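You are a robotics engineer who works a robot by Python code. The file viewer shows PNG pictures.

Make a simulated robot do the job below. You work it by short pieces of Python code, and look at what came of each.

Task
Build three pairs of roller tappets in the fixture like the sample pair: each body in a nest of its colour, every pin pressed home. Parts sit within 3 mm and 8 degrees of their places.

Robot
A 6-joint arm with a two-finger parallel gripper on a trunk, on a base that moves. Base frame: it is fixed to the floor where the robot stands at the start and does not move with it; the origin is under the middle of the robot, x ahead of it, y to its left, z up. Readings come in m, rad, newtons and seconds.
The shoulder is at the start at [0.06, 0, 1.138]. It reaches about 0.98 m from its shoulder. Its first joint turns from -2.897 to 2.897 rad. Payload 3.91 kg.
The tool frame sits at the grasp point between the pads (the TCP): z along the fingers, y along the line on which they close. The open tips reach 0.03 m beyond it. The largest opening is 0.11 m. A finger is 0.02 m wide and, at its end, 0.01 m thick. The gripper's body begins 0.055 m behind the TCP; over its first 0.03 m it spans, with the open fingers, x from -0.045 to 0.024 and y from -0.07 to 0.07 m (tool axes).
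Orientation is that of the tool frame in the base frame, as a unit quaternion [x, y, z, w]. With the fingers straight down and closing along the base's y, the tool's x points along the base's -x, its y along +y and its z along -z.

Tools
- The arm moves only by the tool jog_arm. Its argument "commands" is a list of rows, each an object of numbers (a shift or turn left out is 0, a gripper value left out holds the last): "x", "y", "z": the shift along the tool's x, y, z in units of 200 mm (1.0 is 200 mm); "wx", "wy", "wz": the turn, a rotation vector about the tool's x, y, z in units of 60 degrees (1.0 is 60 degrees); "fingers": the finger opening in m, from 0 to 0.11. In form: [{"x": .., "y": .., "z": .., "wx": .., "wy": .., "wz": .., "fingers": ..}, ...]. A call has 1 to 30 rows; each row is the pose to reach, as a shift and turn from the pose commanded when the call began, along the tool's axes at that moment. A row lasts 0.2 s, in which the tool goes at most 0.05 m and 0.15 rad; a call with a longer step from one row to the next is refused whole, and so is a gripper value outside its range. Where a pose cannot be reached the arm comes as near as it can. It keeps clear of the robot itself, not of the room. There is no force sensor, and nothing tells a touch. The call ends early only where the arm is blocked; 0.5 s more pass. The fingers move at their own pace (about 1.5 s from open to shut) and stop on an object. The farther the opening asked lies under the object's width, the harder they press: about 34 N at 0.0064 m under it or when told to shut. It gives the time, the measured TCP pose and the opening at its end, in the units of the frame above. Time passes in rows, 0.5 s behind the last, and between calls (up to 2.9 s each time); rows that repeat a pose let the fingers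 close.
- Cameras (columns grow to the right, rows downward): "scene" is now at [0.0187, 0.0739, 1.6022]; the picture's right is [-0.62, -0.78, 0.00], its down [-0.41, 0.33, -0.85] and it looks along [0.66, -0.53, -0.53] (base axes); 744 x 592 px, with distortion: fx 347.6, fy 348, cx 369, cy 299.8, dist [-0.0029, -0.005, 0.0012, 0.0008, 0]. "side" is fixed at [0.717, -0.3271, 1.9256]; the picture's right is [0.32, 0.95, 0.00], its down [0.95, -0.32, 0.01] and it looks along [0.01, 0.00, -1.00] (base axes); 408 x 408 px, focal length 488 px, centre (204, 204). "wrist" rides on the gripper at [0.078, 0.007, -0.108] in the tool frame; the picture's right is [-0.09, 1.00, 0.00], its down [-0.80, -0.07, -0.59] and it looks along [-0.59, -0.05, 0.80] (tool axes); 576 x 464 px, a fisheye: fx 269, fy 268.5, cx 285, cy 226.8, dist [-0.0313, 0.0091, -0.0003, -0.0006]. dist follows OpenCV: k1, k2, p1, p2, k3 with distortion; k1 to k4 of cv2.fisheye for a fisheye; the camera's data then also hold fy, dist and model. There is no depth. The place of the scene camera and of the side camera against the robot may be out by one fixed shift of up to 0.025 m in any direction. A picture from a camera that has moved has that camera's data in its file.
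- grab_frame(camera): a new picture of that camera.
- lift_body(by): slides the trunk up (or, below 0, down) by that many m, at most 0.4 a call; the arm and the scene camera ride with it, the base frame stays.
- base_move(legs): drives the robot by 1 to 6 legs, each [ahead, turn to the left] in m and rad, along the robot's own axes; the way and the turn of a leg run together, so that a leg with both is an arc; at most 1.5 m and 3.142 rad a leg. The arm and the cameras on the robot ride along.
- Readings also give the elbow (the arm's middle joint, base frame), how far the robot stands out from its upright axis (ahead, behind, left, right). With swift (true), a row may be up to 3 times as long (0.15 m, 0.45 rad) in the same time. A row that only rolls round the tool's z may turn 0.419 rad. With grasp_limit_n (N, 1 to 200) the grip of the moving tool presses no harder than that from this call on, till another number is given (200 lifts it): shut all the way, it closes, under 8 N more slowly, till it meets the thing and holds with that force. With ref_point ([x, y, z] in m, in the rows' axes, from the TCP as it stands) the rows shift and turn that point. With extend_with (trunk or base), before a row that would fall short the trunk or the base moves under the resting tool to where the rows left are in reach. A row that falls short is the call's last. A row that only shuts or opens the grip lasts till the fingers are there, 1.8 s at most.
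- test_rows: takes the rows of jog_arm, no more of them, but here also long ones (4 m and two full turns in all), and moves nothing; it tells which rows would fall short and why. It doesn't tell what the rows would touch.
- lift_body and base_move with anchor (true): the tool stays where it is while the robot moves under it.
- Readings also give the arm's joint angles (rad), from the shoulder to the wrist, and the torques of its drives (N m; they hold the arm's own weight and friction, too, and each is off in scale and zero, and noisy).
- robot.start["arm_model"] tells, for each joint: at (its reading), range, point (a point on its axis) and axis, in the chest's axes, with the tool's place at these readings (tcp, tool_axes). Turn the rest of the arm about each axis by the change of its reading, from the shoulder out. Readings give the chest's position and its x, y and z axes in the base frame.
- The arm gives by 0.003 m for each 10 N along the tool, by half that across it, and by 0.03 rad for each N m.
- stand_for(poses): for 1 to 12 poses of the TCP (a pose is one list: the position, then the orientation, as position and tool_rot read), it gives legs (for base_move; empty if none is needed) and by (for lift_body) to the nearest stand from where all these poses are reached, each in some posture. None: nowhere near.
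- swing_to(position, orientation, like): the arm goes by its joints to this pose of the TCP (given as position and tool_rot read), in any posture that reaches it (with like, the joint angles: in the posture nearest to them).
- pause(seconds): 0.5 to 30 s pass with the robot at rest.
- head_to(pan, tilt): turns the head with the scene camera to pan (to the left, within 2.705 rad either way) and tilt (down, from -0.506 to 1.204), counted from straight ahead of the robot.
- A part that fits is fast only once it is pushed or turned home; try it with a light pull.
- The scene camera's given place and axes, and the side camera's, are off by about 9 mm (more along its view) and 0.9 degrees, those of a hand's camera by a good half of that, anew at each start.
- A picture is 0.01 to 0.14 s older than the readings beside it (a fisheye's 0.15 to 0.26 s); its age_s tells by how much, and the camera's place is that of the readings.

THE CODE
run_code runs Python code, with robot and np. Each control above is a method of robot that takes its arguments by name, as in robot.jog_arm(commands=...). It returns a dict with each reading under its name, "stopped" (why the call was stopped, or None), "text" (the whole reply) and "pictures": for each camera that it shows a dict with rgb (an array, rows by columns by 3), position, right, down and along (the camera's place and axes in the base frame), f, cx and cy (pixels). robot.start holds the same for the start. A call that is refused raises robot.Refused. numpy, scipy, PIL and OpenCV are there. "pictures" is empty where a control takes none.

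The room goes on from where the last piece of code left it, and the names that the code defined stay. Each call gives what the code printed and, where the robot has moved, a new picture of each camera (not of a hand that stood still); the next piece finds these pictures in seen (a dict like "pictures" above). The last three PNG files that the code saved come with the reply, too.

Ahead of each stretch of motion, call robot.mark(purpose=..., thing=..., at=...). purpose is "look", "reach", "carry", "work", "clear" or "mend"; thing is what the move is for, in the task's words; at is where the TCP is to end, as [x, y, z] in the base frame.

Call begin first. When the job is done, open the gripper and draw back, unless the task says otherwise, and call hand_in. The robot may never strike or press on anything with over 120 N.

Request:
begin()

```text
The code runs in /workdir/runs/start0.
time: 0.0
position: [0.2376, -0.4017, 1.2352]
tool_rot: [0.001, 1.0, 0.001, 0.0]
grip_width: 0.11
joint angles: [1.155, 0.103, 0.0, 1.82, 0.0, 1.218, -1.155]
joint torques: [-0.21, -17.85, 0.1, -8.08, 0.15, -0.03, -0.03]
elbow: [0.0938, -0.0695, 1.5312]
trunk travel left (down, up): [-0.563, 0.047]
robot x, y, heading: [0.0014, -0.0004, 0.0]
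stands out: [0.289, 0.26, 0.263, 0.472]
chest position: [0.0001, -0.0001, 1.1391]
chest axes: [[1.0, 0.0, 0.0], [0.0, 1.0, 0.0], [0.0, 0.0, 1.0]]
head pan, tilt: [-0.674, 0.555]
at 0 s; pictures: scene, wrist, side
```

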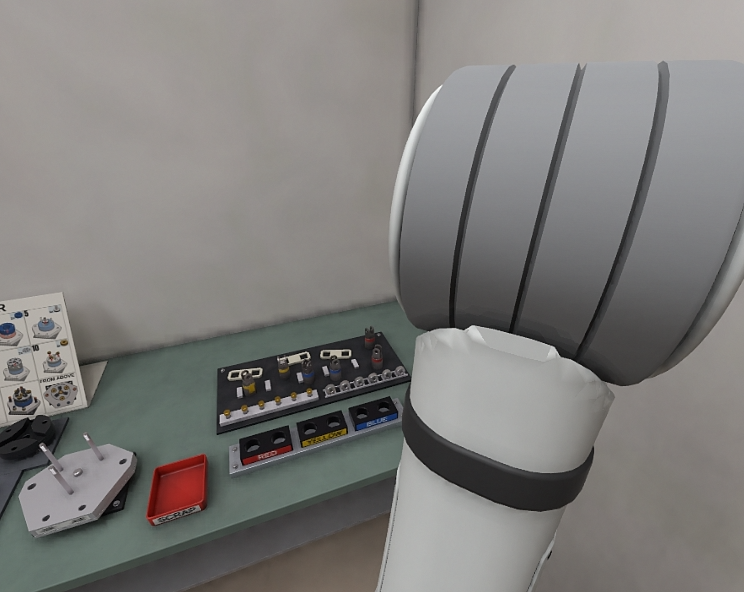

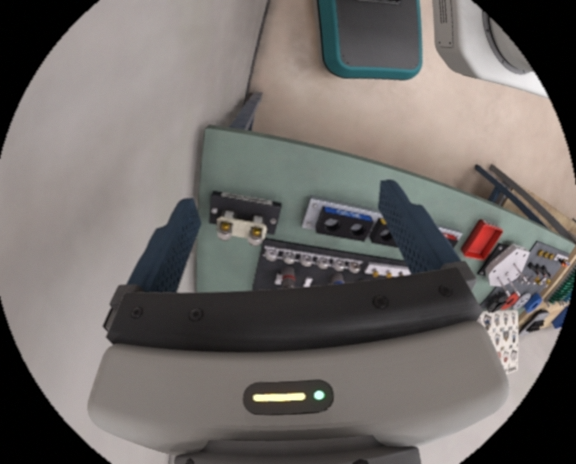

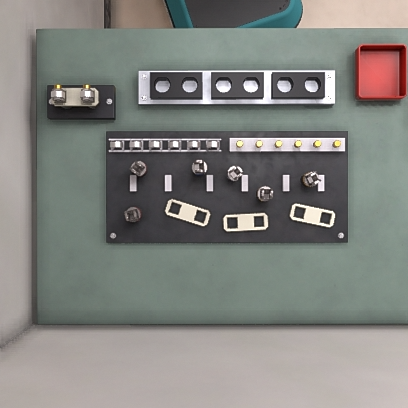

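```python
import cv2, json
from PIL import Image
s=robot.start
for k,v in s.items():
    if k not in('pictures','text'): print(k,v)
for k,p in s['pictures'].items():
    print(k,{a:b for a,b in p.items() if a!='rgb'})
def crop(p,x0,y0,x1,y1,sc,name):
    im=p['rgb'] if isinstance(p,dict) else p
    c=cv2.resize(np.ascontiguousarray(im[y0:y1,x0:x1]),None,fx=sc,fy=sc,interpolation=cv2.INTER_CUBIC)
    Image.fromarray(c).save(name)
P=s['pictures']
crop(P['side'],30,50,370,260,4,'a.png')
crop(P['scene'],200,310,420,490,6,'b.png')
crop(P['wrist'],190,170,470,300,5,'c.png')
```

```text
stopped None
time 0.0
position [0.2376, -0.4017, 1.2352]
tool_rot [0.001, 1.0, 0.001, 0.0]
grip_width 0.11
joint angles [1.155, 0.103, 0.0, 1.82, 0.0, 1.218, -1.155]
joint torques [-0.21, -17.85, 0.1, -8.08, 0.15, -0.03, -0.03]
elbow [0.0938, -0.0695, 1.5312]
trunk travel left (down, up) [-0.563, 0.047]
robot x, y, heading [0.0014, -0.0004, 0.0]
stands out [0.289, 0.26, 0.263, 0.472]
chest position [0.0001, -0.0001, 1.1391]
chest axes [[1.0, 0.0, 0.0], [0.0, 1.0, 0.0], [0.0, 0.0, 1.0]]
head pan, tilt [-0.674, 0.555]
arm_model {'at': [1.15471, 0.1028, 0.0, 1.81968, -0.00017, 1.21894, -1.15454], 'range': [[-2.86234, 2.86234], [-1.46608, 2.05949], [0.0, 0.0], [0.03491, 2.56563], [-2.86234, 2.86234], [-2.00713, 2.00713], [-3.00197, 3.00197]], 'point': [[0.06, 0.0, -0.1598], [0.06, 0.0, 0.0002], [0.065, -0.0112, 0.1195], [0.0918, -0.0719, 0.3942], [0.142, -0.1855, 0.3889], [0.2374, -0.4016, 0.3022], [0.2374, -0.4016, 0.2322]], 'axis': [[0.0, 0.0, -1.0], [0.9147, 0.4042, 0.0], [0.0, 0.0, 0.0], [0.9147, 0.4042, 0.0], [0.3794, -0.8587, -0.3445], [0.9147, 0.4042, -0.0001], [-0.0001, -0.0002, -1.0]], 'slides': [False, False, False, False, False, False, False], 'tcp': [0.2374, -0.4016, 0.0972], 'tool_axes':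 [[-1.0, 0.0001, 0.0001], [0.0001, 1.0, -0.0002], [-0.0001, -0.0002, -1.0]]}
scene {'position': array([0.0187, 0.0739, 1.6022]), 'right': array([-0.6239, -0.7815,  0.    ]), 'down': array([-0.4113,  0.3284, -0.8503]), 'along': array([ 0.6645, -0.5305, -0.5263]), 'f': 347.6, 'cx': 369.0, 'cy': 299.8, 'fy': 348.0, 'dist': array([-0.0029, -0.005 ,  0.0012,  0.0008,  0.    ]), 'model': 'radial', 'age_s': 0.101}
wrist {'position': array([ 0.1593, -0.3929,  1.3432]), 'right': array([8.750e-02, 9.962e-01, 8.000e-04]), 'down': array([ 0.8006, -0.0707,  0.5949]), 'along': array([ 0.5927, -0.0515, -0.8038]), 'f': 269.0, 'cx': 285.0, 'cy': 226.8, 'fy': 268.5, 'dist': array([-0.0313,  0.0091, -0.0003, -0.0006]), 'model': 'fisheye', 'age_s': 0.221}
side {'position': array([ 0.717 , -0.3271,  1.9256]), 'right': array([0.3197, 0.9475, 0.0021]), 'down': array([ 0.9475, -0.3197,  0.0059]), 'along': array([ 6.2e-03,  1.0e-04, -1.0e+00]), 'f': 488.2, 'cx': 204.0, 'cy': 204.0, 'age_s': 0.106}
at 0 s; pictures: a.png, b.png, c.png
```

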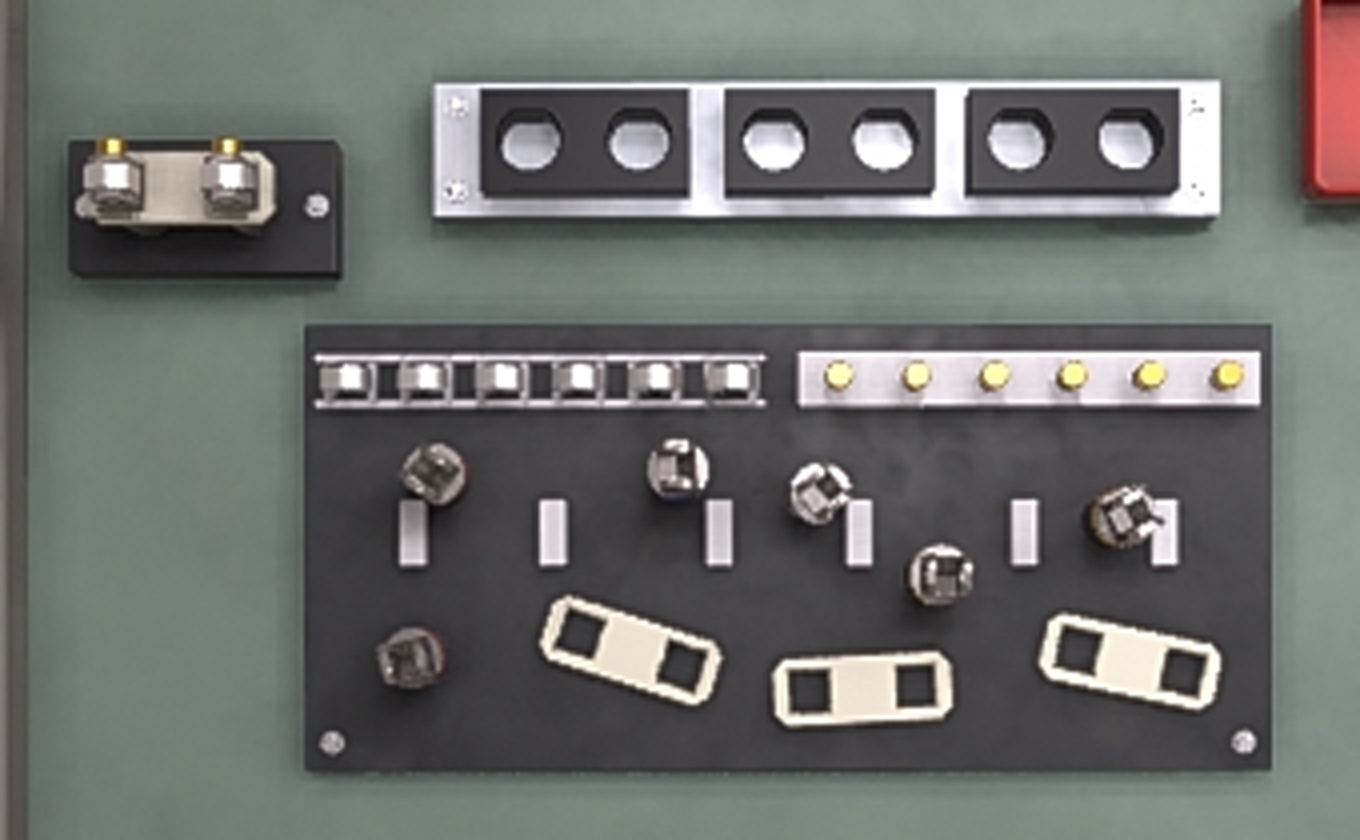

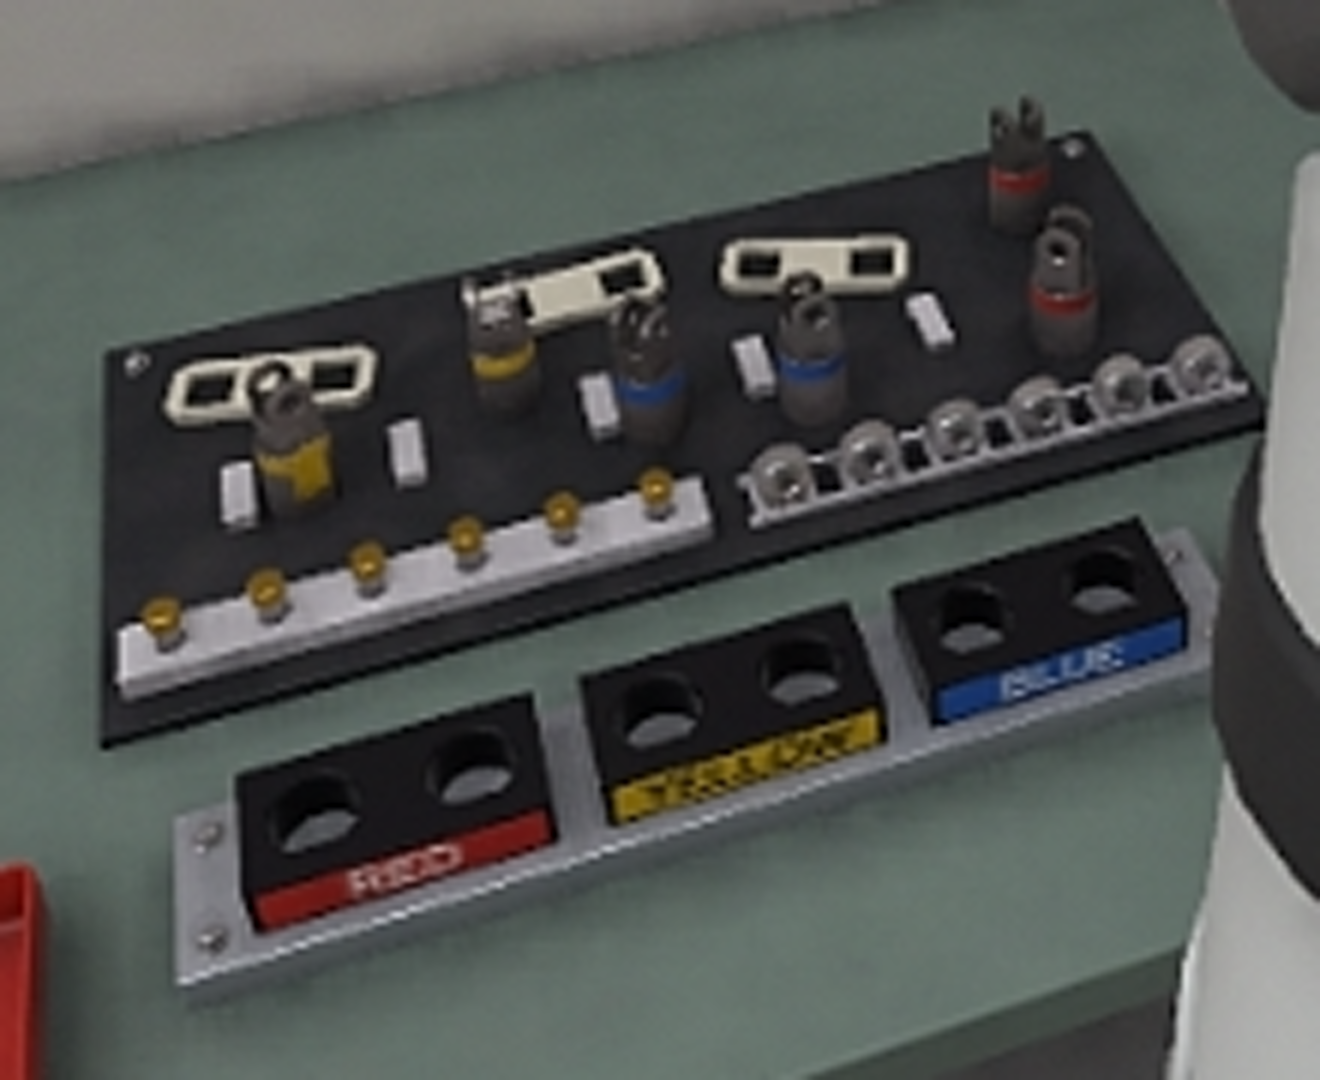

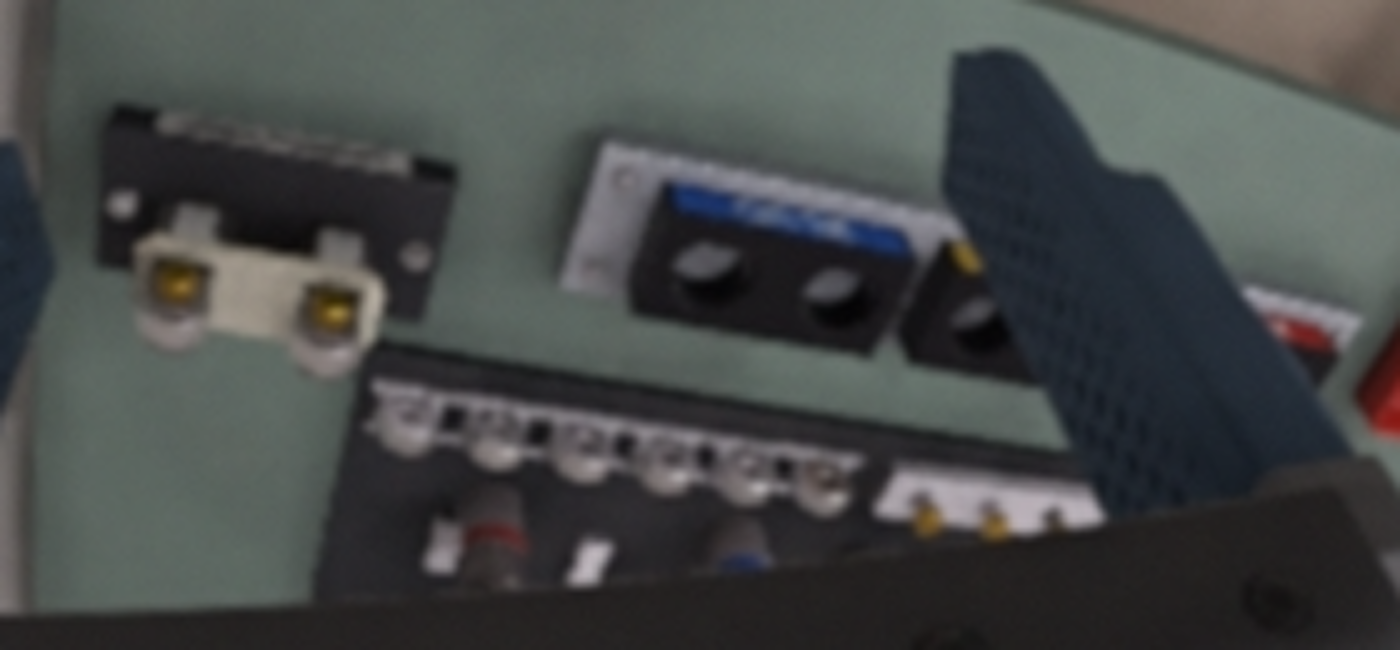

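```python
from scipy.spatial.transform import Rotation as Rot
np.set_printoptions(precision=4,suppress=True,linewidth=160)
def camR(p): return np.array([p['right'],p['down'],p['along']],float).T
def ray(p,u,v):
    K=np.array([[p['f'],0,p['cx']],[0,p.get('fy',p['f']),p['cy']],[0,0,1.]])
    pt=np.array([[[u,v]]],float)
    m=p.get('model')
    if m=='fisheye':
        x=(u-p['cx'])/p['f']; y=(v-p['cy'])/p['fy']; td=np.hypot(x,y); th=td; k=p['dist']
        for _ in range(20):
            th=td/(1+k[0]*th**2+k[1]*th**4+k[2]*th**6+k[3]*th**8)
        d=np.array([np.sin(th)*x/max(td,1e-12),np.sin(th)*y/max(td,1e-12),np.cos(th)])
    elif m=='radial':
        q=cv2.undistortPoints(pt,K,np.array(p['dist'],float))[0,0]; d=np.array([q[0],q[1],1])
    else: d=np.array([(u-p['cx'])/p['f'],(v-p['cy'])/p['f'],1])
    d=camR(p)@d
    return np.array(p['position'],float),d/np.linalg.norm(d)
def proj(p,X):
    X=np.atleast_2d(np.array(X,float)); c=(X-p['position'])@camR(p)
    m=p.get('model')
    if m=='fisheye':
        r=np.hypot(c[:,0],c[:,1]); th=np.arctan2(r,c[:,2]); k=p['dist']
        td=th*(1+k[0]*th**2+k[1]*th**4+k[2]*th**6+k[3]*th**8)
        x=td*c[:,0]/np.maximum(r,1e-12); y=td*c[:,1]/np.maximum(r,1e-12)
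    else:
        x=c[:,0]/c[:,2]; y=c[:,1]/c[:,2]
        if m=='radial':
            k=p['dist']; r2=x*x+y*y; g=1+k[0]*r2+k[1]*r2*r2+k[4]*r2**3
            x,y=x*g+2*k[2]*x*y+k[3]*(r2+2*x*x), y*g+k[2]*(r2+2*y*y)+2*k[3]*x*y
    return np.c_[x*p['f']+p['cx'],y*p.get('fy',p['f'])+p['cy']]
def onz(p,u,v,z):
    o,d=ray(p,u,v); return o+d*(z-o[2])/d[2]
def tri(obs):
    A=np.zeros((3,3));b=np.zeros(3);rs=[ray(*o) for o in obs]
    for o,d in rs:
        M=np.eye(3)-np.outer(d,d);A+=M;b+=M@o
    X=np.linalg.solve(A,b)
    return X,[np.linalg.norm(np.cross(X-o,d)) for o,d in rs]
S=lambda u,v:(P['side'],30+(u+.5)/4-.5,50+(v+.5)/4-.5)
C=lambda u,v:(P['scene'],200+(u+.5)/6-.5,310+(v+.5)/6-.5)
W=lambda u,v:(P['wrist'],190+(u+.5)/5-.5,170+(v+.5)/5-.5)
for n,o in dict(trayscrew1=[S(1243,742),C(137,360)],trayscrew2=[S(332,742),C(1073,148)],pin1=[S(1228,375),C(162,612)],pin6=[S(838,375),C(657,483),W(928,520)],
  fs1=[S(1197,105),C(212,938)],fs2=[S(1197,190),C(207,835)],fs3=[S(456,190),C(1176,553),W(597,270)],traycorner=[S(1271,325),C(102,745)],
  samplescrew=[S(317,205),W(415,257)],fs4=[S(456,105),W(627,178)]).items():
    print(n,*tri(o))
crop(P['side'],40,70,130,130,12,'a.png')
crop(P['wrist'],200,185,290,250,12,'c.png')
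crop(P['scene'],0,280,230,560,4,'b.png')
```

```text
trayscrew1 [ 0.881  -0.0684  0.8886] [np.float64(0.0052692046887953675), np.float64(0.005269204688795453)]
trayscrew2 [ 0.7244 -0.5307  0.8921] [np.float64(0.0007325844002014082), np.float64(0.0007325844002013692)]
pin1 [ 0.6942 -0.0209  0.9136] [np.float64(0.005717478992232722), np.float64(0.005717478992232676)]
pin6 [ 0.6299 -0.2154  0.9169] [np.float64(0.0034737466042700157), np.float64(0.00405915598803476), np.float64(0.002264672849028486)]
fs1 [0.5536 0.0145 0.8948] [np.float64(0.0057637029330229374), np.float64(0.005763702933022811)]
fs2 [0.5961 0.0004 0.8948] [np.float64(0.005904522779597682), np.float64(0.005904522779597685)]
fs3 [ 0.4717 -0.3733  0.9052] [np.float64(0.0018033010462385835), np.float64(0.005634492535325127), np.float64(0.005605583569624002)]
traycorner [0.675  0.0184 0.8808] [np.float64(0.004837765994641582), np.float64(0.004837765994641513)]
samplescrew [ 0.4586 -0.4441  0.9155] [np.float64(0.0009594862534478639), np.float64(0.0009594862534478438)]
fs4 [ 0.4316 -0.3601  0.9119] [np.float64(0.0006195727614688485), np.float64(0.0006195727614688608)]
at 0 s; pictures: a.png, c.png, b.png
```

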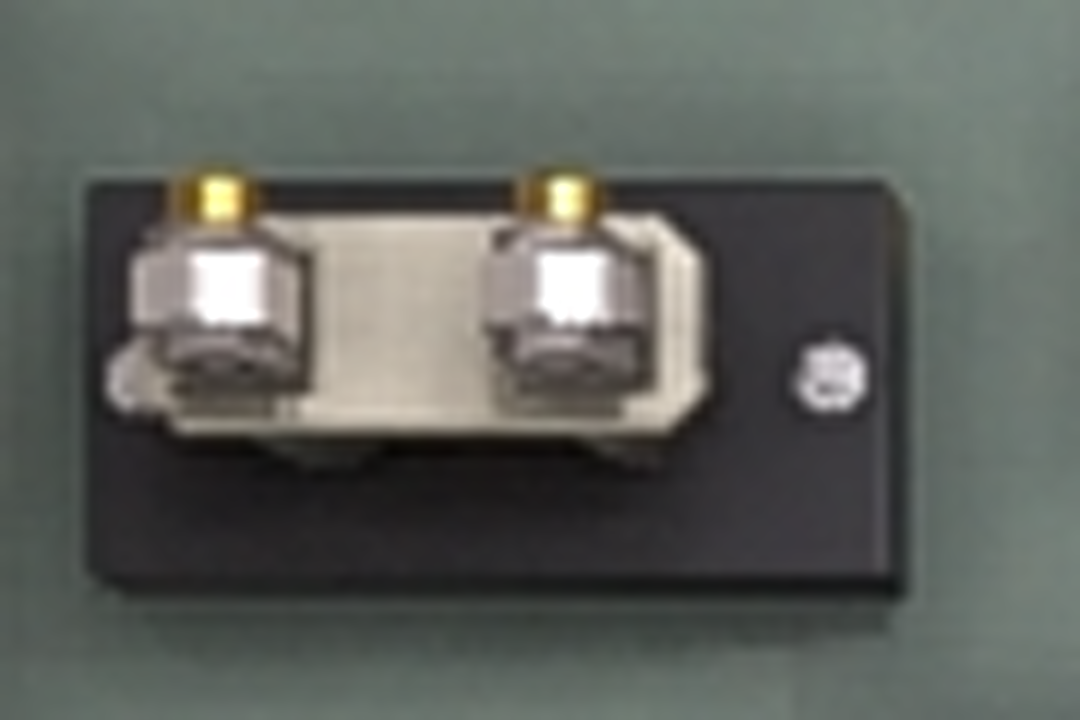

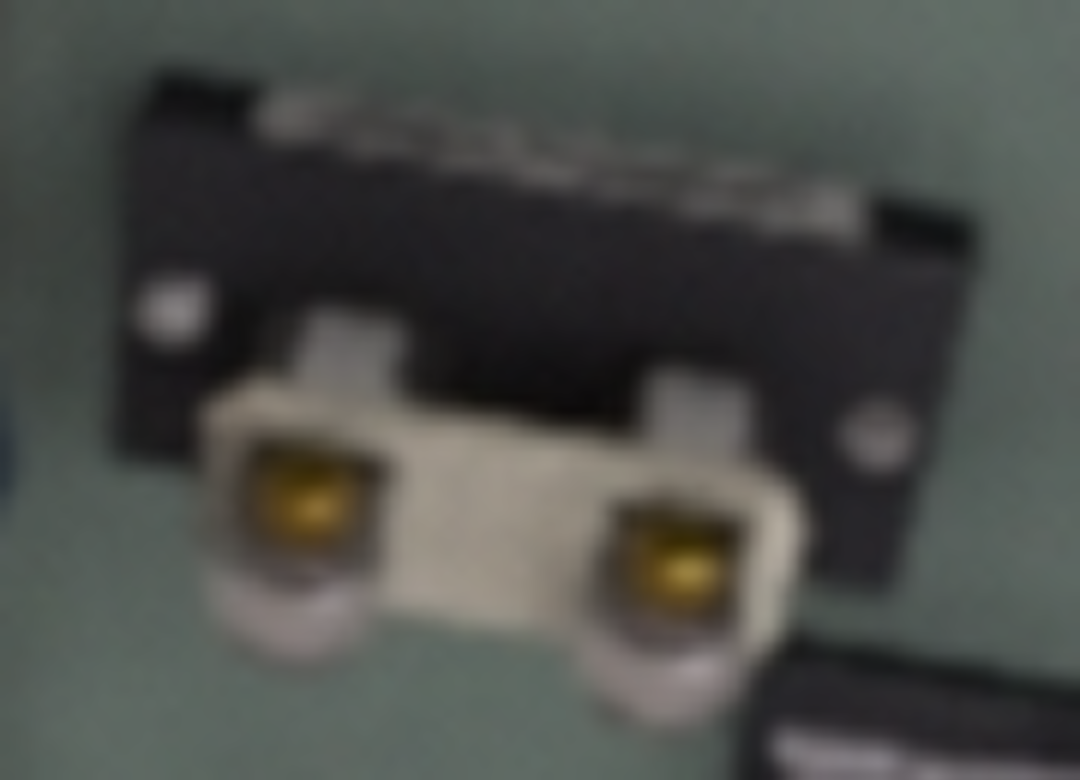

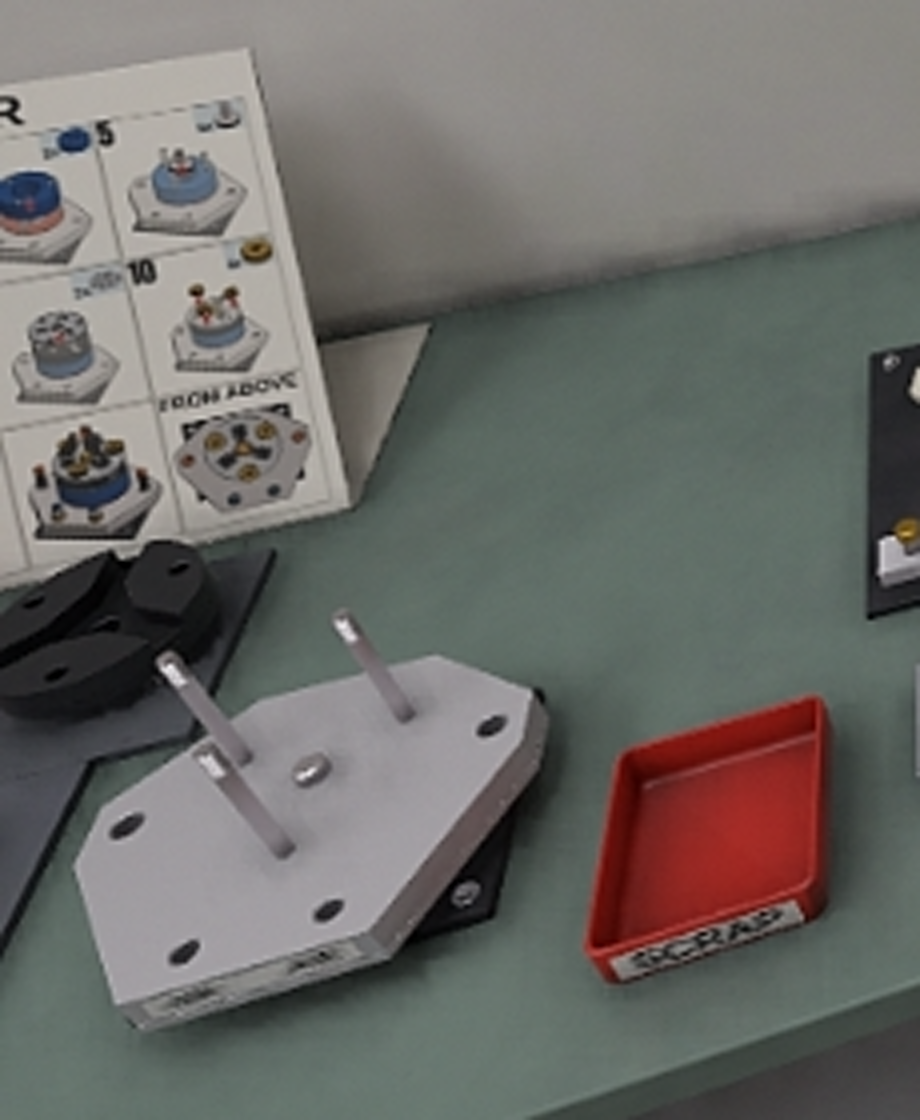

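```python
import pickle, time
from scipy.optimize import least_squares
from scipy.spatial.transform import Slerp
PSI=np.radians(-18.65)
def Rz(t): return Rot.from_rotvec([0,0,t]).as_matrix()
def Ry(t): return Rot.from_rotvec([0,t,0]).as_matrix()
def Rx(t): return Rot.from_rotvec([t,0,0]).as_matrix()
TW=Rz(PSI)   # table axes (a,l,z) -> world
def Wd(p): return TW@np.array(p,float)
def Tb(p): return TW.T@np.array(p,float)
DOWN=np.diag([-1.,1,-1])
def ori(yaw=0,pitch=0):  # degrees; pitch>0: fingers point forward (away from camera side)
    return TW@Rz(np.radians(yaw))@Ry(-np.radians(pitch))@DOWN
def quat(R): return Rot.from_matrix(R).as_quat()
AM=robot.start['arm_model']
def fk(q):
    R=np.eye(3);t=np.zeros(3);pts=[]
    for i in range(7):
        ax=np.array(AM['axis'][i]);pt=np.array(AM['point'][i]);pts.append(R@pt+t)
        if np.linalg.norm(ax)<.5: continue
        Ri=Rot.from_rotvec(ax/np.linalg.norm(ax)*(q[i]-AM['at'][i])).as_matrix()
        t=R@(pt-Ri@pt)+t;R=R@Ri
    return R@np.array(AM['tcp'])+t,R@np.array(AM['tool_axes']).T,pts
def ik(p,R,chest,q0):
    idx=[0,1,3,4,5,6]
    def f(x):
        q=np.zeros(7);q[idx]=x;pp,RR,_=fk(q)
        return np.r_[pp+chest-p,0.2*Rot.from_matrix(RR@R.T).as_rotvec()]
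    r=least_squares(f,np.array(q0)[idx]);q=np.zeros(7);q[idx]=r.x
    rg=np.array(AM['range']);m=np.minimum(q-rg[:,0],rg[:,1]-q)[idx].min()
    return q,np.linalg.norm(r.fun),m
q0=[0.3,0.6,0,1.4,0,1.1,0]
for n,(u,v,z) in dict(r1=(434,474,.95),r2=(411,658,.95),b1=(679,468,.95),b2=(821,493,.95),y1=(940,575,.95),y2=(1125,516,.95),g1=(632,651,.9),g2=(863,688,.9),g3=(1130,662,.9),n1=(530,140,.92),n6=(1130,140,.92),samp=(170,185,.96),pin1=(1228,375,.92),rol1=(347,380,.92)).items():
    X=onz(*S(u,v),z); print(n,Tb(X),[ (np.round(r[0],2),round(r[1],4),round(r[2],2)) for r in [ik(X+[0,0,.03],ori(),np.array([bx,0,1.139]),q0) for bx in(0.08,)]])
for bx in (-.06,0,.08):
  for ph in (35,45):
    for l in (-.17,0,.15):
        R=ori(0,ph);p=Wd([.50,l,.96])-R[:,2]*.025
        print(bx,ph,l,ik(p,R,np.array([bx,0,1.139]),[.3,0,0,2.3,0,0,0]))
```

```text
r1 [ 0.718  -0.2102  0.95  ] [(array([ 0.74,  0.83,  0.  ,  1.39,  0.  ,  0.92, -0.41]), np.float64(0.0), np.float64(1.09))]
r2 [ 0.8099 -0.2217  0.95  ] [(array([ 0.7 ,  1.09,  0.  ,  0.88,  0.  ,  1.18, -0.37]), np.float64(0.0), np.float64(0.83))]
b1 [ 0.715  -0.0879  0.95  ] [(array([ 0.55,  0.75,  0.  ,  1.57,  0.  ,  0.83, -0.22]), np.float64(0.0), np.float64(1.0))]
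b2 [ 0.7275 -0.0169  0.95  ] [(array([ 0.43,  0.75,  0.  ,  1.56,  0.  ,  0.83, -0.1 ]), np.float64(0.0), np.float64(1.0))]
y1 [0.7684 0.0426 0.95  ] [(array([ 0.33,  0.83,  0.  ,  1.4 ,  0.  ,  0.91, -0.  ]), np.float64(0.0), np.float64(1.1))]
y2 [0.7389 0.135  0.95  ] [(array([0.18, 0.78, 0.  , 1.5 , 0.  , 0.86, 0.15]), np.float64(0.0), np.float64(1.06))]
g1 [ 0.8075 -0.1129  0.9   ] [(array([ 0.55,  1.04,  0.  ,  1.12,  0.  ,  0.98, -0.23]), np.float64(0.0), np.float64(1.02))]
g2 [0.827  0.0084 0.9   ] [(array([ 0.38,  1.05,  0.  ,  1.11,  0.  ,  0.99, -0.05]), np.float64(0.0), np.float64(1.01))]
g3 [0.8133 0.1488 0.9   ] [(array([0.17, 1.03, 0.  , 1.14, 0.  , 0.97, 0.15]), np.float64(0.0), np.float64(1.03))]
n1 [ 0.5443 -0.1647  0.92  ] [(array([ 0.8 ,  0.56,  0.  ,  2.06,  0.  ,  0.52, -0.47]), np.float64(0.0), np.float64(0.51))]
n6 [0.5442 0.1439 0.92  ] [(array([0.09, 0.51, 0.  , 2.18, 0.  , 0.45, 0.24]), np.float64(0.0), np.float64(0.38))]
samp [ 0.5762 -0.339   0.96  ] [(array([ 1.04,  0.71,  0.  ,  1.61,  0.  ,  0.83, -0.71]), np.float64(0.0), np.float64(0.96))]
pin1 [0.6649 0.1946 0.92  ] [(array([0.05, 0.71, 0.  , 1.75, 0.  , 0.68, 0.27]), np.float64(0.0), np.float64(0.82))]
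rol1 [ 0.6677 -0.2589  0.92  ] [(array([ 0.84,  0.83,  0.  ,  1.5 ,  0.  ,  0.81, -0.52]), np.float64(0.0), np.float64(1.07))]
-0.06 35 -0.17 (array([ 0.7582,  0.4963,  0.    ,  2.2367, -1.0064, -0.2887,  0.6254]), np.float64(4.656871029253207e-14), np.float64(0.3289538927529603))
-0.06 35 0 (array([ 0.3255,  0.4467,  0.    ,  2.3484, -0.0004, -0.2644,  0.0004]), np.float64(1.7734799630967607e-14), np.float64(0.21724980936949123))
-0.06 35 0.15 (array([-0.0614,  0.4855,  0.    ,  2.2606,  0.8916, -0.2818, -0.5497]), np.float64(1.15994911787593e-11), np.float64(0.30500781283778355))
-0.06 45 -0.17 (array([ 0.7922,  0.5278,  0.    ,  2.319 , -0.6736, -0.5355,  0.2593]), np.float64(5.483381505709336e-09), np.float64(0.24661580980337217))
-0.06 45 0 (array([ 0.3255,  0.4846,  0.    ,  2.4371, -0.0002, -0.5655,  0.0002]), np.float64(3.686328909944123e-09), np.float64(0.128558578010737))
-0.06 45 0.15 (array([-0.0929,  0.5182,  0.    ,  2.3442,  0.5927, -0.5399, -0.2193]), np.float64(1.1407565207139684e-09), np.float64(0.22140023452841717))
0 35 -0.17 (array([ 0.8717,  0.4417,  0.    ,  2.3599, -1.006 , -0.3606,  0.5135]), np.float64(8.751040432591289e-15), np.float64(0.20576067891084593))
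0 35 0 (array([ 0.387 ,  0.3772,  0.    ,  2.5109, -0.1011, -0.3582,  0.0443]), np.float64(3.312983714698076e-14), np.float64(0.054698153669892946))
0 35 0.15 (array([-0.0724,  0.4083,  0.    ,  2.4371,  0.6944, -0.3545, -0.3315]), np.float64(1.2851437574694833e-11), np.float64(0.1284924742477913))
0 45 -0.17 (array([ 0.9188,  0.4856,  0.    ,  2.4343, -0.7596, -0.6117,  0.2159]), np.float64(9.213563822799618e-13), np.float64(0.13131101302819914))
0 45 0 (array([ 0.3937,  0.4341,  0.    ,  2.5962, -0.0775, -0.6744,  0.0123]), np.float64(3.980391128392336e-13), np.float64(-0.030533071921551524))
0 45 0.15 (array([-0.1109,  0.458 ,  0.    ,  2.5165,  0.5261, -0.6371, -0.1182]), np.float64(4.198298315309051e-14), np.float64(0.049103512967017426))
0.08 35 -0.17 (array([ 1.065 ,  0.3853,  0.    ,  2.4916, -1.1044, -0.4477,  0.4198]), np.float64(4.8275503946921665e-09), np.float64(0.07406586611382071))
0.08 35 0 (array([ 0.5133,  0.2988,  0.    ,  2.7118, -0.2331, -0.4828,  0.0528]), np.float64(5.021454951538226e-12), np.float64(-0.14618940074451503))
0.08 35 0.15 (array([-0.0948,  0.3172,  0.    ,  2.6617,  0.5471, -0.4665, -0.1472]), np.float64(2.7931999719542257e-09), np.float64(-0.0960235794989659))
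0.08 45 -0.17 (array([ 1.1348,  0.4468,  0.    ,  2.5528, -0.9287, -0.6935,  0.1611]), np.float64(1.4766858531641666e-13), np.float64(0.012840354341121962))
0.08 45 0 (array([ 0.5407,  0.3942,  0.    ,  2.7925, -0.2064, -0.8295, -0.0129]), np.float64(1.6359341039473357e-08), np.float64(-0.22691107643494135))
0.08 45 0.15 (array([-0.1493,  0.4018,  0.    ,  2.7365,  0.4761, -0.7825, -0.0019]), np.float64(1.2580007928893684e-12), np.float64(-0.1708795432462451))
at 0 s; pictures: none, as the robot has not moved
```

```python
LOG=[]   # pictures with readings
ST={'r':robot.start}
def pose(r=None):
    r=r or ST['r']; return np.array(r['position'],float),Rot.from_quat(r['tool_rot']).as_matrix()
CMD={'p':None,'R':None,'g':0.11}
def resync():
    CMD['p'],CMD['R']=pose()
def brief(r):
    p,R=pose(r); e=Rot.from_matrix(CMD['R'].T@R).as_rotvec()
    print('t',r['time'],'tcp(T)',Tb(p),'err mm',np.round(1000*Tb(p-CMD['p']),1),'rot err deg',np.round(np.degrees(e),2),'grip',r['grip_width'],'stopped',r['stopped'],'q',r['joint angles'],'tq',r['joint torques'])
def plan(wps,v=0.04,w=0.12,p0=None,R0=None,g0=None):
    # wps: list of dict(p (table frame), R, g, v); rows on a polyline, eased at both ends
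    p=CMD['p'] if p0 is None else p0; R=CMD['R'] if R0 is None else R0; g=CMD['g'] if g0 is None else g0
    out=[]
    for wp in wps:
        p1=Wd(wp['p']) if wp.get('p') is not None else p; R1=wp['R'] if wp.get('R') is not None else R; g1=wp.get('g',g)
        rv=Rot.from_matrix(R.T@R1).as_rotvec()
        n=max(wp.get('n',1),int(np.ceil(np.linalg.norm(p1-p)/wp.get('v',v)-1e-6)),int(np.ceil(np.linalg.norm(rv)/wp.get('w',w)-1e-6)))
        for i in range(1,n+1):
            s=i/n; out.append((p+(p1-p)*s,R@Rot.from_rotvec(rv*s).as_matrix(),g1))
        p,R,g=p1,R1,g1
    return out
def torows(seq):
    rows=[]
    for p,R,g in seq:
        d=CMD['R'].T@(p-CMD['p'])/0.2; w=Rot.from_matrix(CMD['R'].T@R).as_rotvec()/np.radians(60)
        rows.append(dict(x=float(d[0]),y=float(d[1]),z=float(d[2]),wx=float(w[0]),wy=float(w[1]),wz=float(w[2]),fingers=float(g)))
    return rows
def run(seq,**kw):
    while seq:
        part,seq=seq[:30],seq[30:]
        r=robot.jog_arm(commands=torows(part),**kw); ST['r']=r
        CMD['p'],CMD['R'],CMD['g']=part[-1]
        if r['stopped']:
            print('STOPPED',r['stopped'],r['text']); brief(r); resync(); return r
    brief(r); return r
def go(*wps,v=0.04,w=0.12,**kw): return run(plan(list(wps),v,w),**kw)
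def snap(tag,cams=('wrist',)):
    out={}
    for c in cams:
        r=robot.grab_frame(camera=c); p=dict(r['pictures'][c]); p['tag']=tag;p['cam']=c
        rr=r if 'position' in r else ST['r']
        p['tcp'],p['R']=pose(rr); p['grip']=rr['grip_width']; p['cmd']=(CMD['p'].copy(),CMD['R'].copy()); p['q']=rr.get('joint angles'); p['chest']=rr.get('chest position')
        LOG.append(p); out[c]=p; print('pic',len(LOG)-1,tag,c)
    pickle.dump(LOG,open('log.pkl','wb'))
    return out[cams[0]] if len(cams)==1 else out
def mark(purpose,thing,at): robot.mark(purpose=purpose,thing=thing,at=[float(x) for x in Wd(at)])
resync()
for c in('scene','wrist','side'):
    p=dict(P[c]);p['tag']='start';p['cam']=c;p['tcp'],p['R']=pose();p['grip']=.11;LOG.append(p)
mark('reach','red body',[0.718,-0.21,0.95])
r=robot.base_move(legs=[[0.06,0]]);ST['r']=r;print(r['text']);resync()
CMD['R']=DOWN.copy()
mark('look','sample pair',[0.54,-0.305,1.03])
r=go(dict(p=[0.54,-0.305,1.03],R=ori()))
p=snap('sample')
crop(p,130,100,430,340,4,'a.png')
```

```text
time: 1.3
position: [0.3005, -0.4021, 1.2347]
tool_rot: [0.001, 1.0, 0.001, 0.0]
grip_width: 0.11
joint angles: [1.155, 0.103, 0.0, 1.82, 0.0, 1.218, -1.154]
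joint torques: [-0.22, -18.19, 0.05, -8.11, 0.09, 0.02, -0.01]
elbow: [0.1519, -0.0729, 1.5325]
trunk travel left (down, up): [-0.563, 0.047]
robot x, y, heading: [0.0628, -0.0007, 0.004]
stands out: [0.289, 0.26, 0.263, 0.472]
chest position: [0.0624, -0.0002, 1.1386]
chest axes: [[1.0, 0.0001, -0.0004], [-0.0001, 1.0, 0.0], [0.0004, 0.0, 1.0]]
head pan, tilt: [-0.674, 0.555]
t 3.2 tcp(T) [ 0.5373 -0.3036  1.0287] err mm [-2.7  1.4 -1.3] rot err deg [-0.09  0.13 -0.01] grip 0.11 stopped None q [1.007, 0.564, 0.0, 1.749, 0.0, 0.833, -0.681] tq [-0.44, -29.85, 0.14, -6.81, 0.11, 0.07, -0.04]
pic 3 sample wrist
at 3 s; pictures: scene, wrist, side, a.png
```

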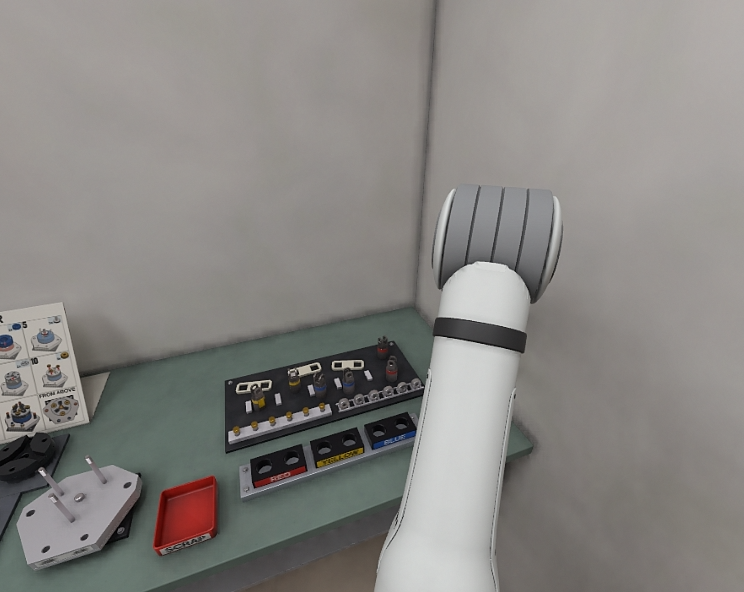

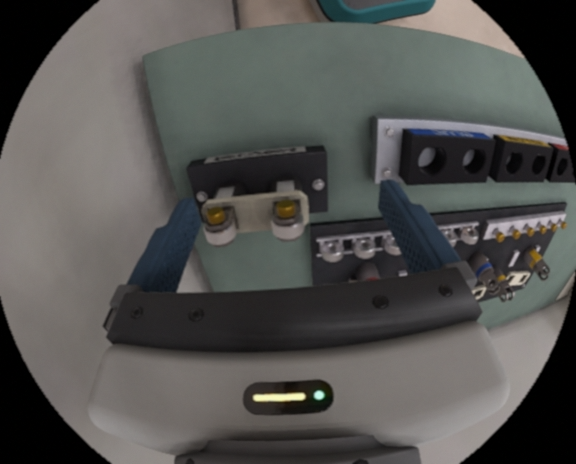

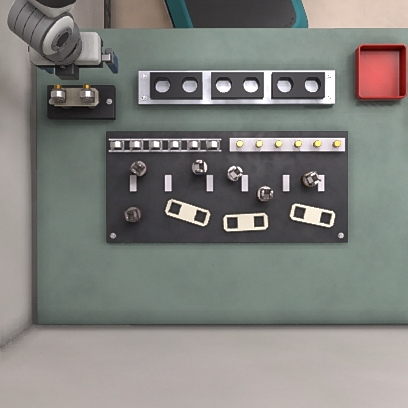

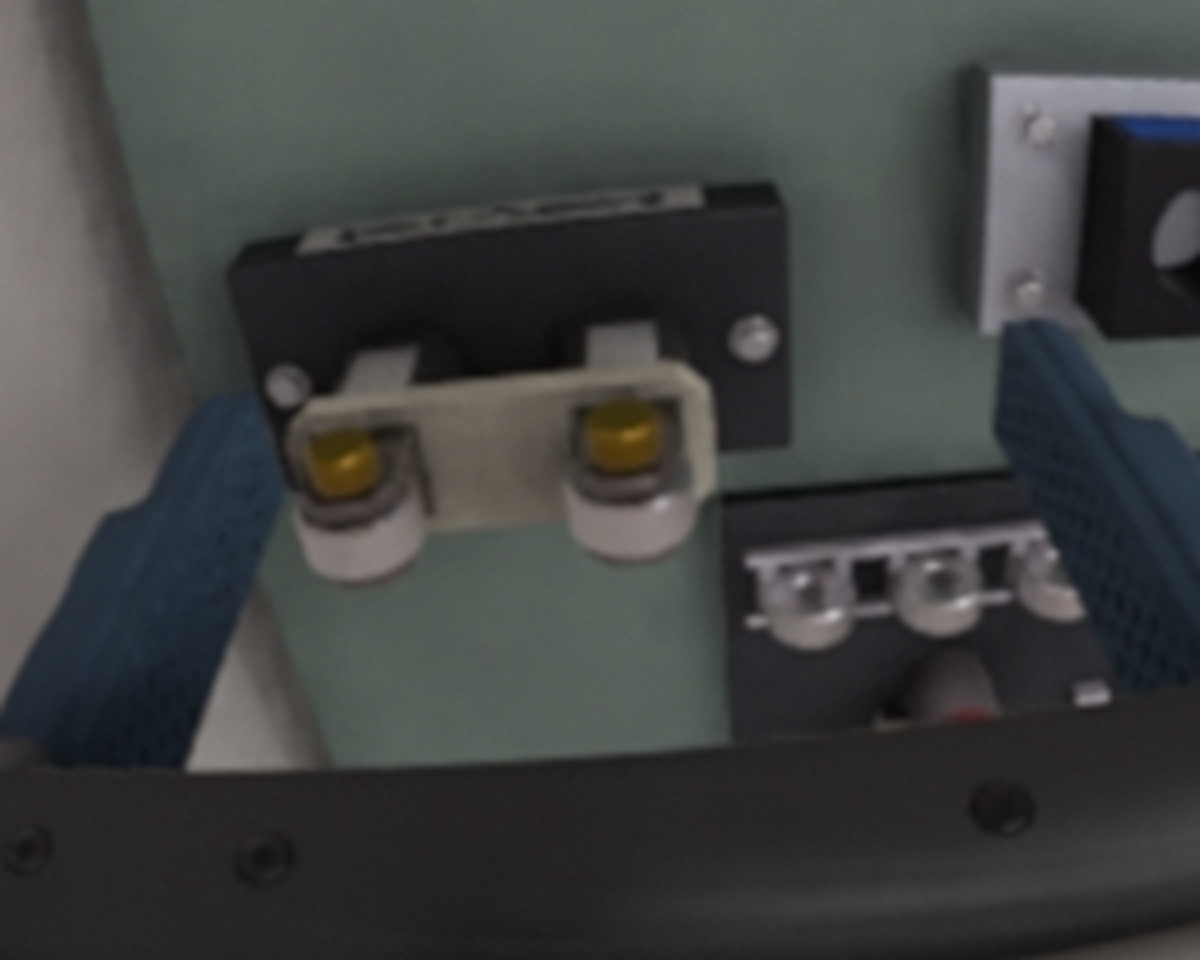

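```python
def view(p,X,half=0.06,n=900,name=None,up=(0,0,1),gamma=0.7,aspect=1.0):
    # virtual pinhole view centred on table-frame point X; half: half width in m at X
    Xw=Wd(X); d=Xw-p['position']; D=np.linalg.norm(d); d/=D
    r=np.cross(d,Wd(up)); r/=np.linalg.norm(r); dn=np.cross(d,r)
    m=int(n*aspect); f=n/2/(half/D)
    vp=dict(position=np.array(p['position']),right=r,down=dn,along=d,f=f,cx=(n-1)/2,cy=(m-1)/2)
    uu,vv=np.meshgrid(np.arange(n),np.arange(m))
    pts=p['position']+d+np.outer((uu.ravel()-vp['cx'])/f,r)+np.outer((vv.ravel()-vp['cy'])/f,dn)
    uv=proj(p,pts).astype(np.float32)
    im=cv2.remap(np.ascontiguousarray(p['rgb']),uv[:,0].reshape(m,n),uv[:,1].reshape(m,n),cv2.INTER_CUBIC)
    im=(255*(im/255.)**gamma).astype(np.uint8); vp['rgb']=im
    if name: Image.fromarray(im).save(name)
    return vp
p=LOG[3]
print(p['position'],p['tcp'],p['R'].T@(p['position']-p['tcp']),p['R'].T@camR(p))
p1=LOG[1];print(p1['R'].T@(p1['position']-p1['tcp']),p1['R'].T@camR(p1))
view(p,[0.575,-0.335,0.95],0.075,1200,'a.png',aspect=.8)
im=cv2.resize(p['rgb'][150:320,100:480],None,fx=4,fy=4,interpolation=cv2.INTER_CUBIC);im=(255*(im/255.)**.6).astype(np.uint8)
for sy in(-1,1):
  for x in(-.01,.01):
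    for z in(0.03,0.02,0.01,0,-.01,-.02,-.03):
      for y in (.055,.065):
        if y>.06 and z<.03: continue
        u,v=proj(p,p['tcp']+p['R']@[x,sy*y,z])[0]
        cv2.circle(im,(int((u-100+.5)*4),int((v-150+.5)*4)),2,(255,0,0) if x>0 else (0,255,0),-1)
Image.fromarray(im).save('b.png')
view(p,[0.545,-0.12,0.91],0.1,1200,'c.png',aspect=.7);
```

```text
[ 0.3425 -0.4278  1.1367] [ 0.412  -0.4595  1.0287] [ 0.0762  0.008  -0.1078] [[-0.0888 -0.8016 -0.5912]
 [ 0.996  -0.0723 -0.0515]
 [-0.0015 -0.5934  0.8049]]
[ 0.0783  0.0089 -0.108 ] [[-0.0855 -0.8007 -0.5928]
 [ 0.9964 -0.0679 -0.0519]
 [ 0.0012 -0.595   0.8037]]
at 3 s; pictures: a.png, b.png, c.png
```

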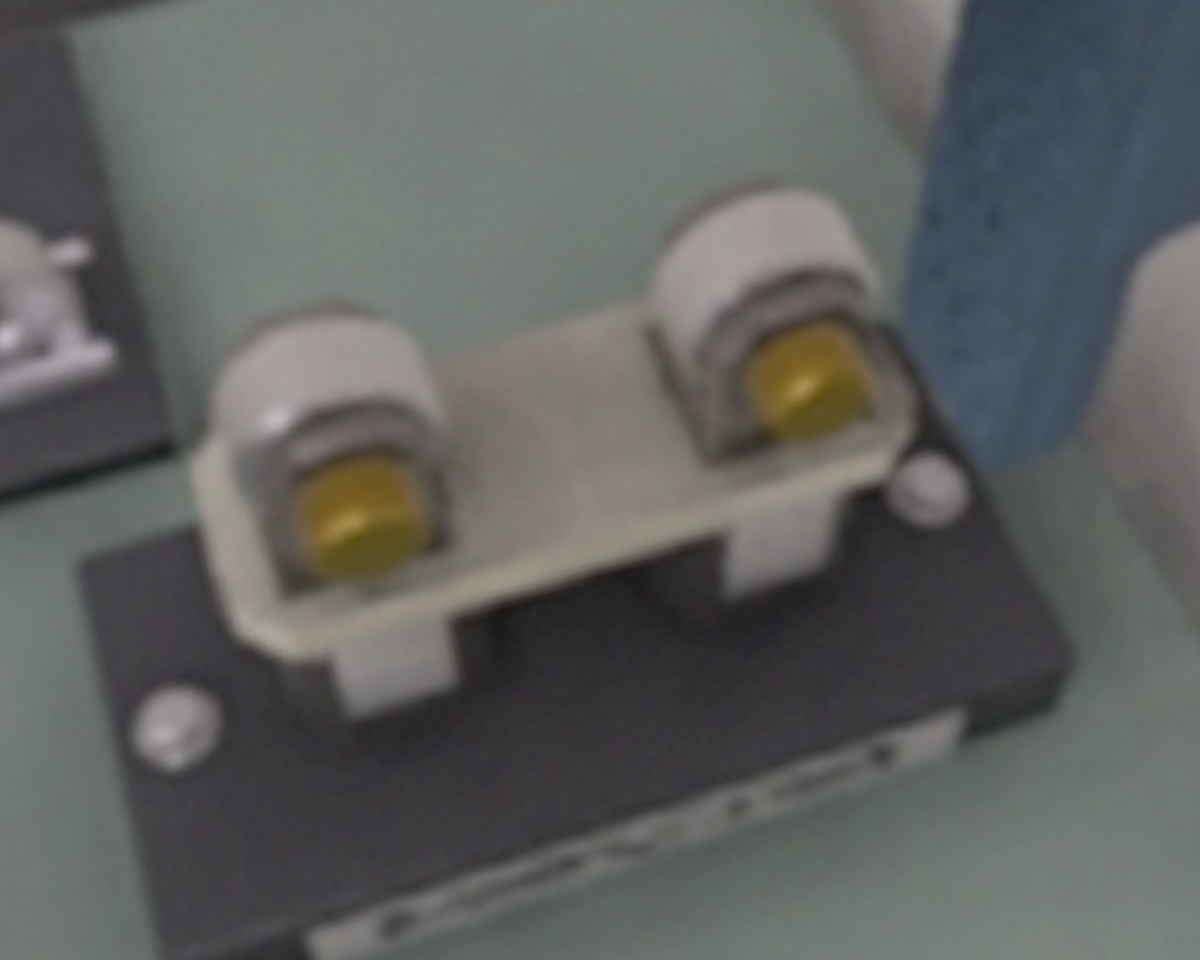

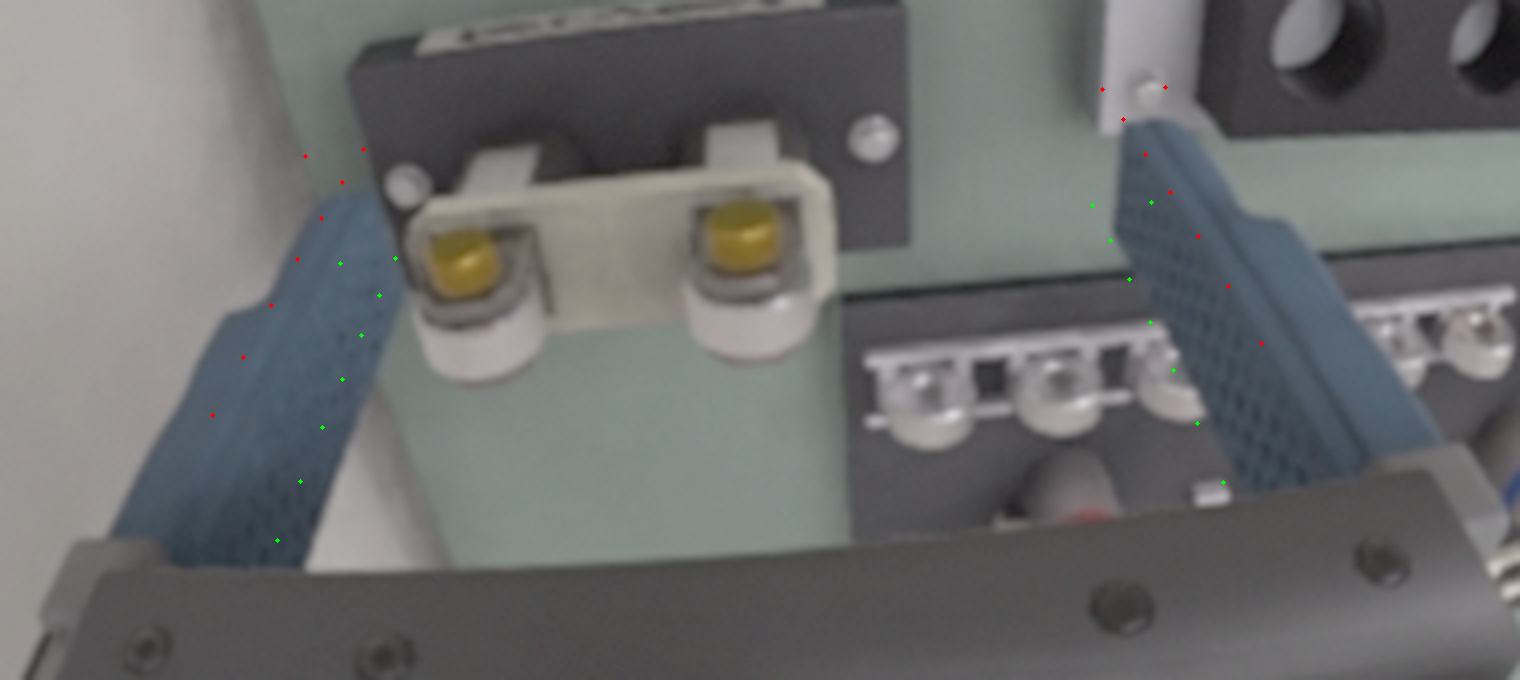

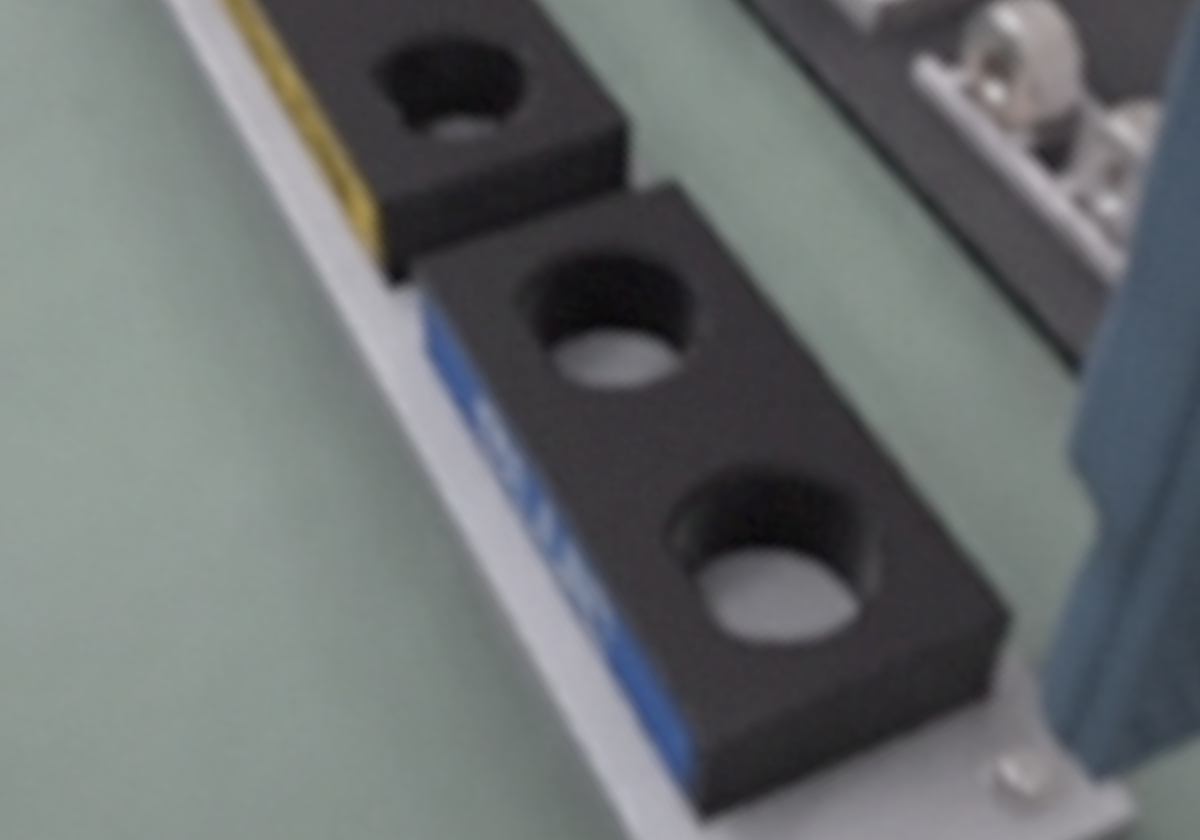

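```python
o=snap('s2',('scene','side'))
B0=dict(r1=[0.718,-0.2102],r2=[0.8099,-0.2217],b1=[0.715,-0.0879],b2=[0.7275,-0.0169],y1=[0.7684,0.0426],y2=[0.7389,0.135])
def tile(ims,nc,name):
    while len(ims)%nc: ims.append(np.zeros_like(ims[0]))
    Image.fromarray(np.vstack([np.hstack(ims[i:i+nc]) for i in range(0,len(ims),nc)])).save(name)
tile([view(o['side'],[*v,0.95],0.03,420,up=(1,0,0))['rgb'] for v in B0.values()],3,'a.png')
tile([view(o['scene'],[*v,0.925],0.045,420)['rgb'] for v in B0.values()],3,'b.png')
tile([view(LOG[3],[*v,0.925],0.055,420)['rgb'] for v in B0.values()],3,'c.png')
```

```text
pic 4 s2 scene
pic 5 s2 side
at 3 s; pictures: a.png, b.png, c.png
```

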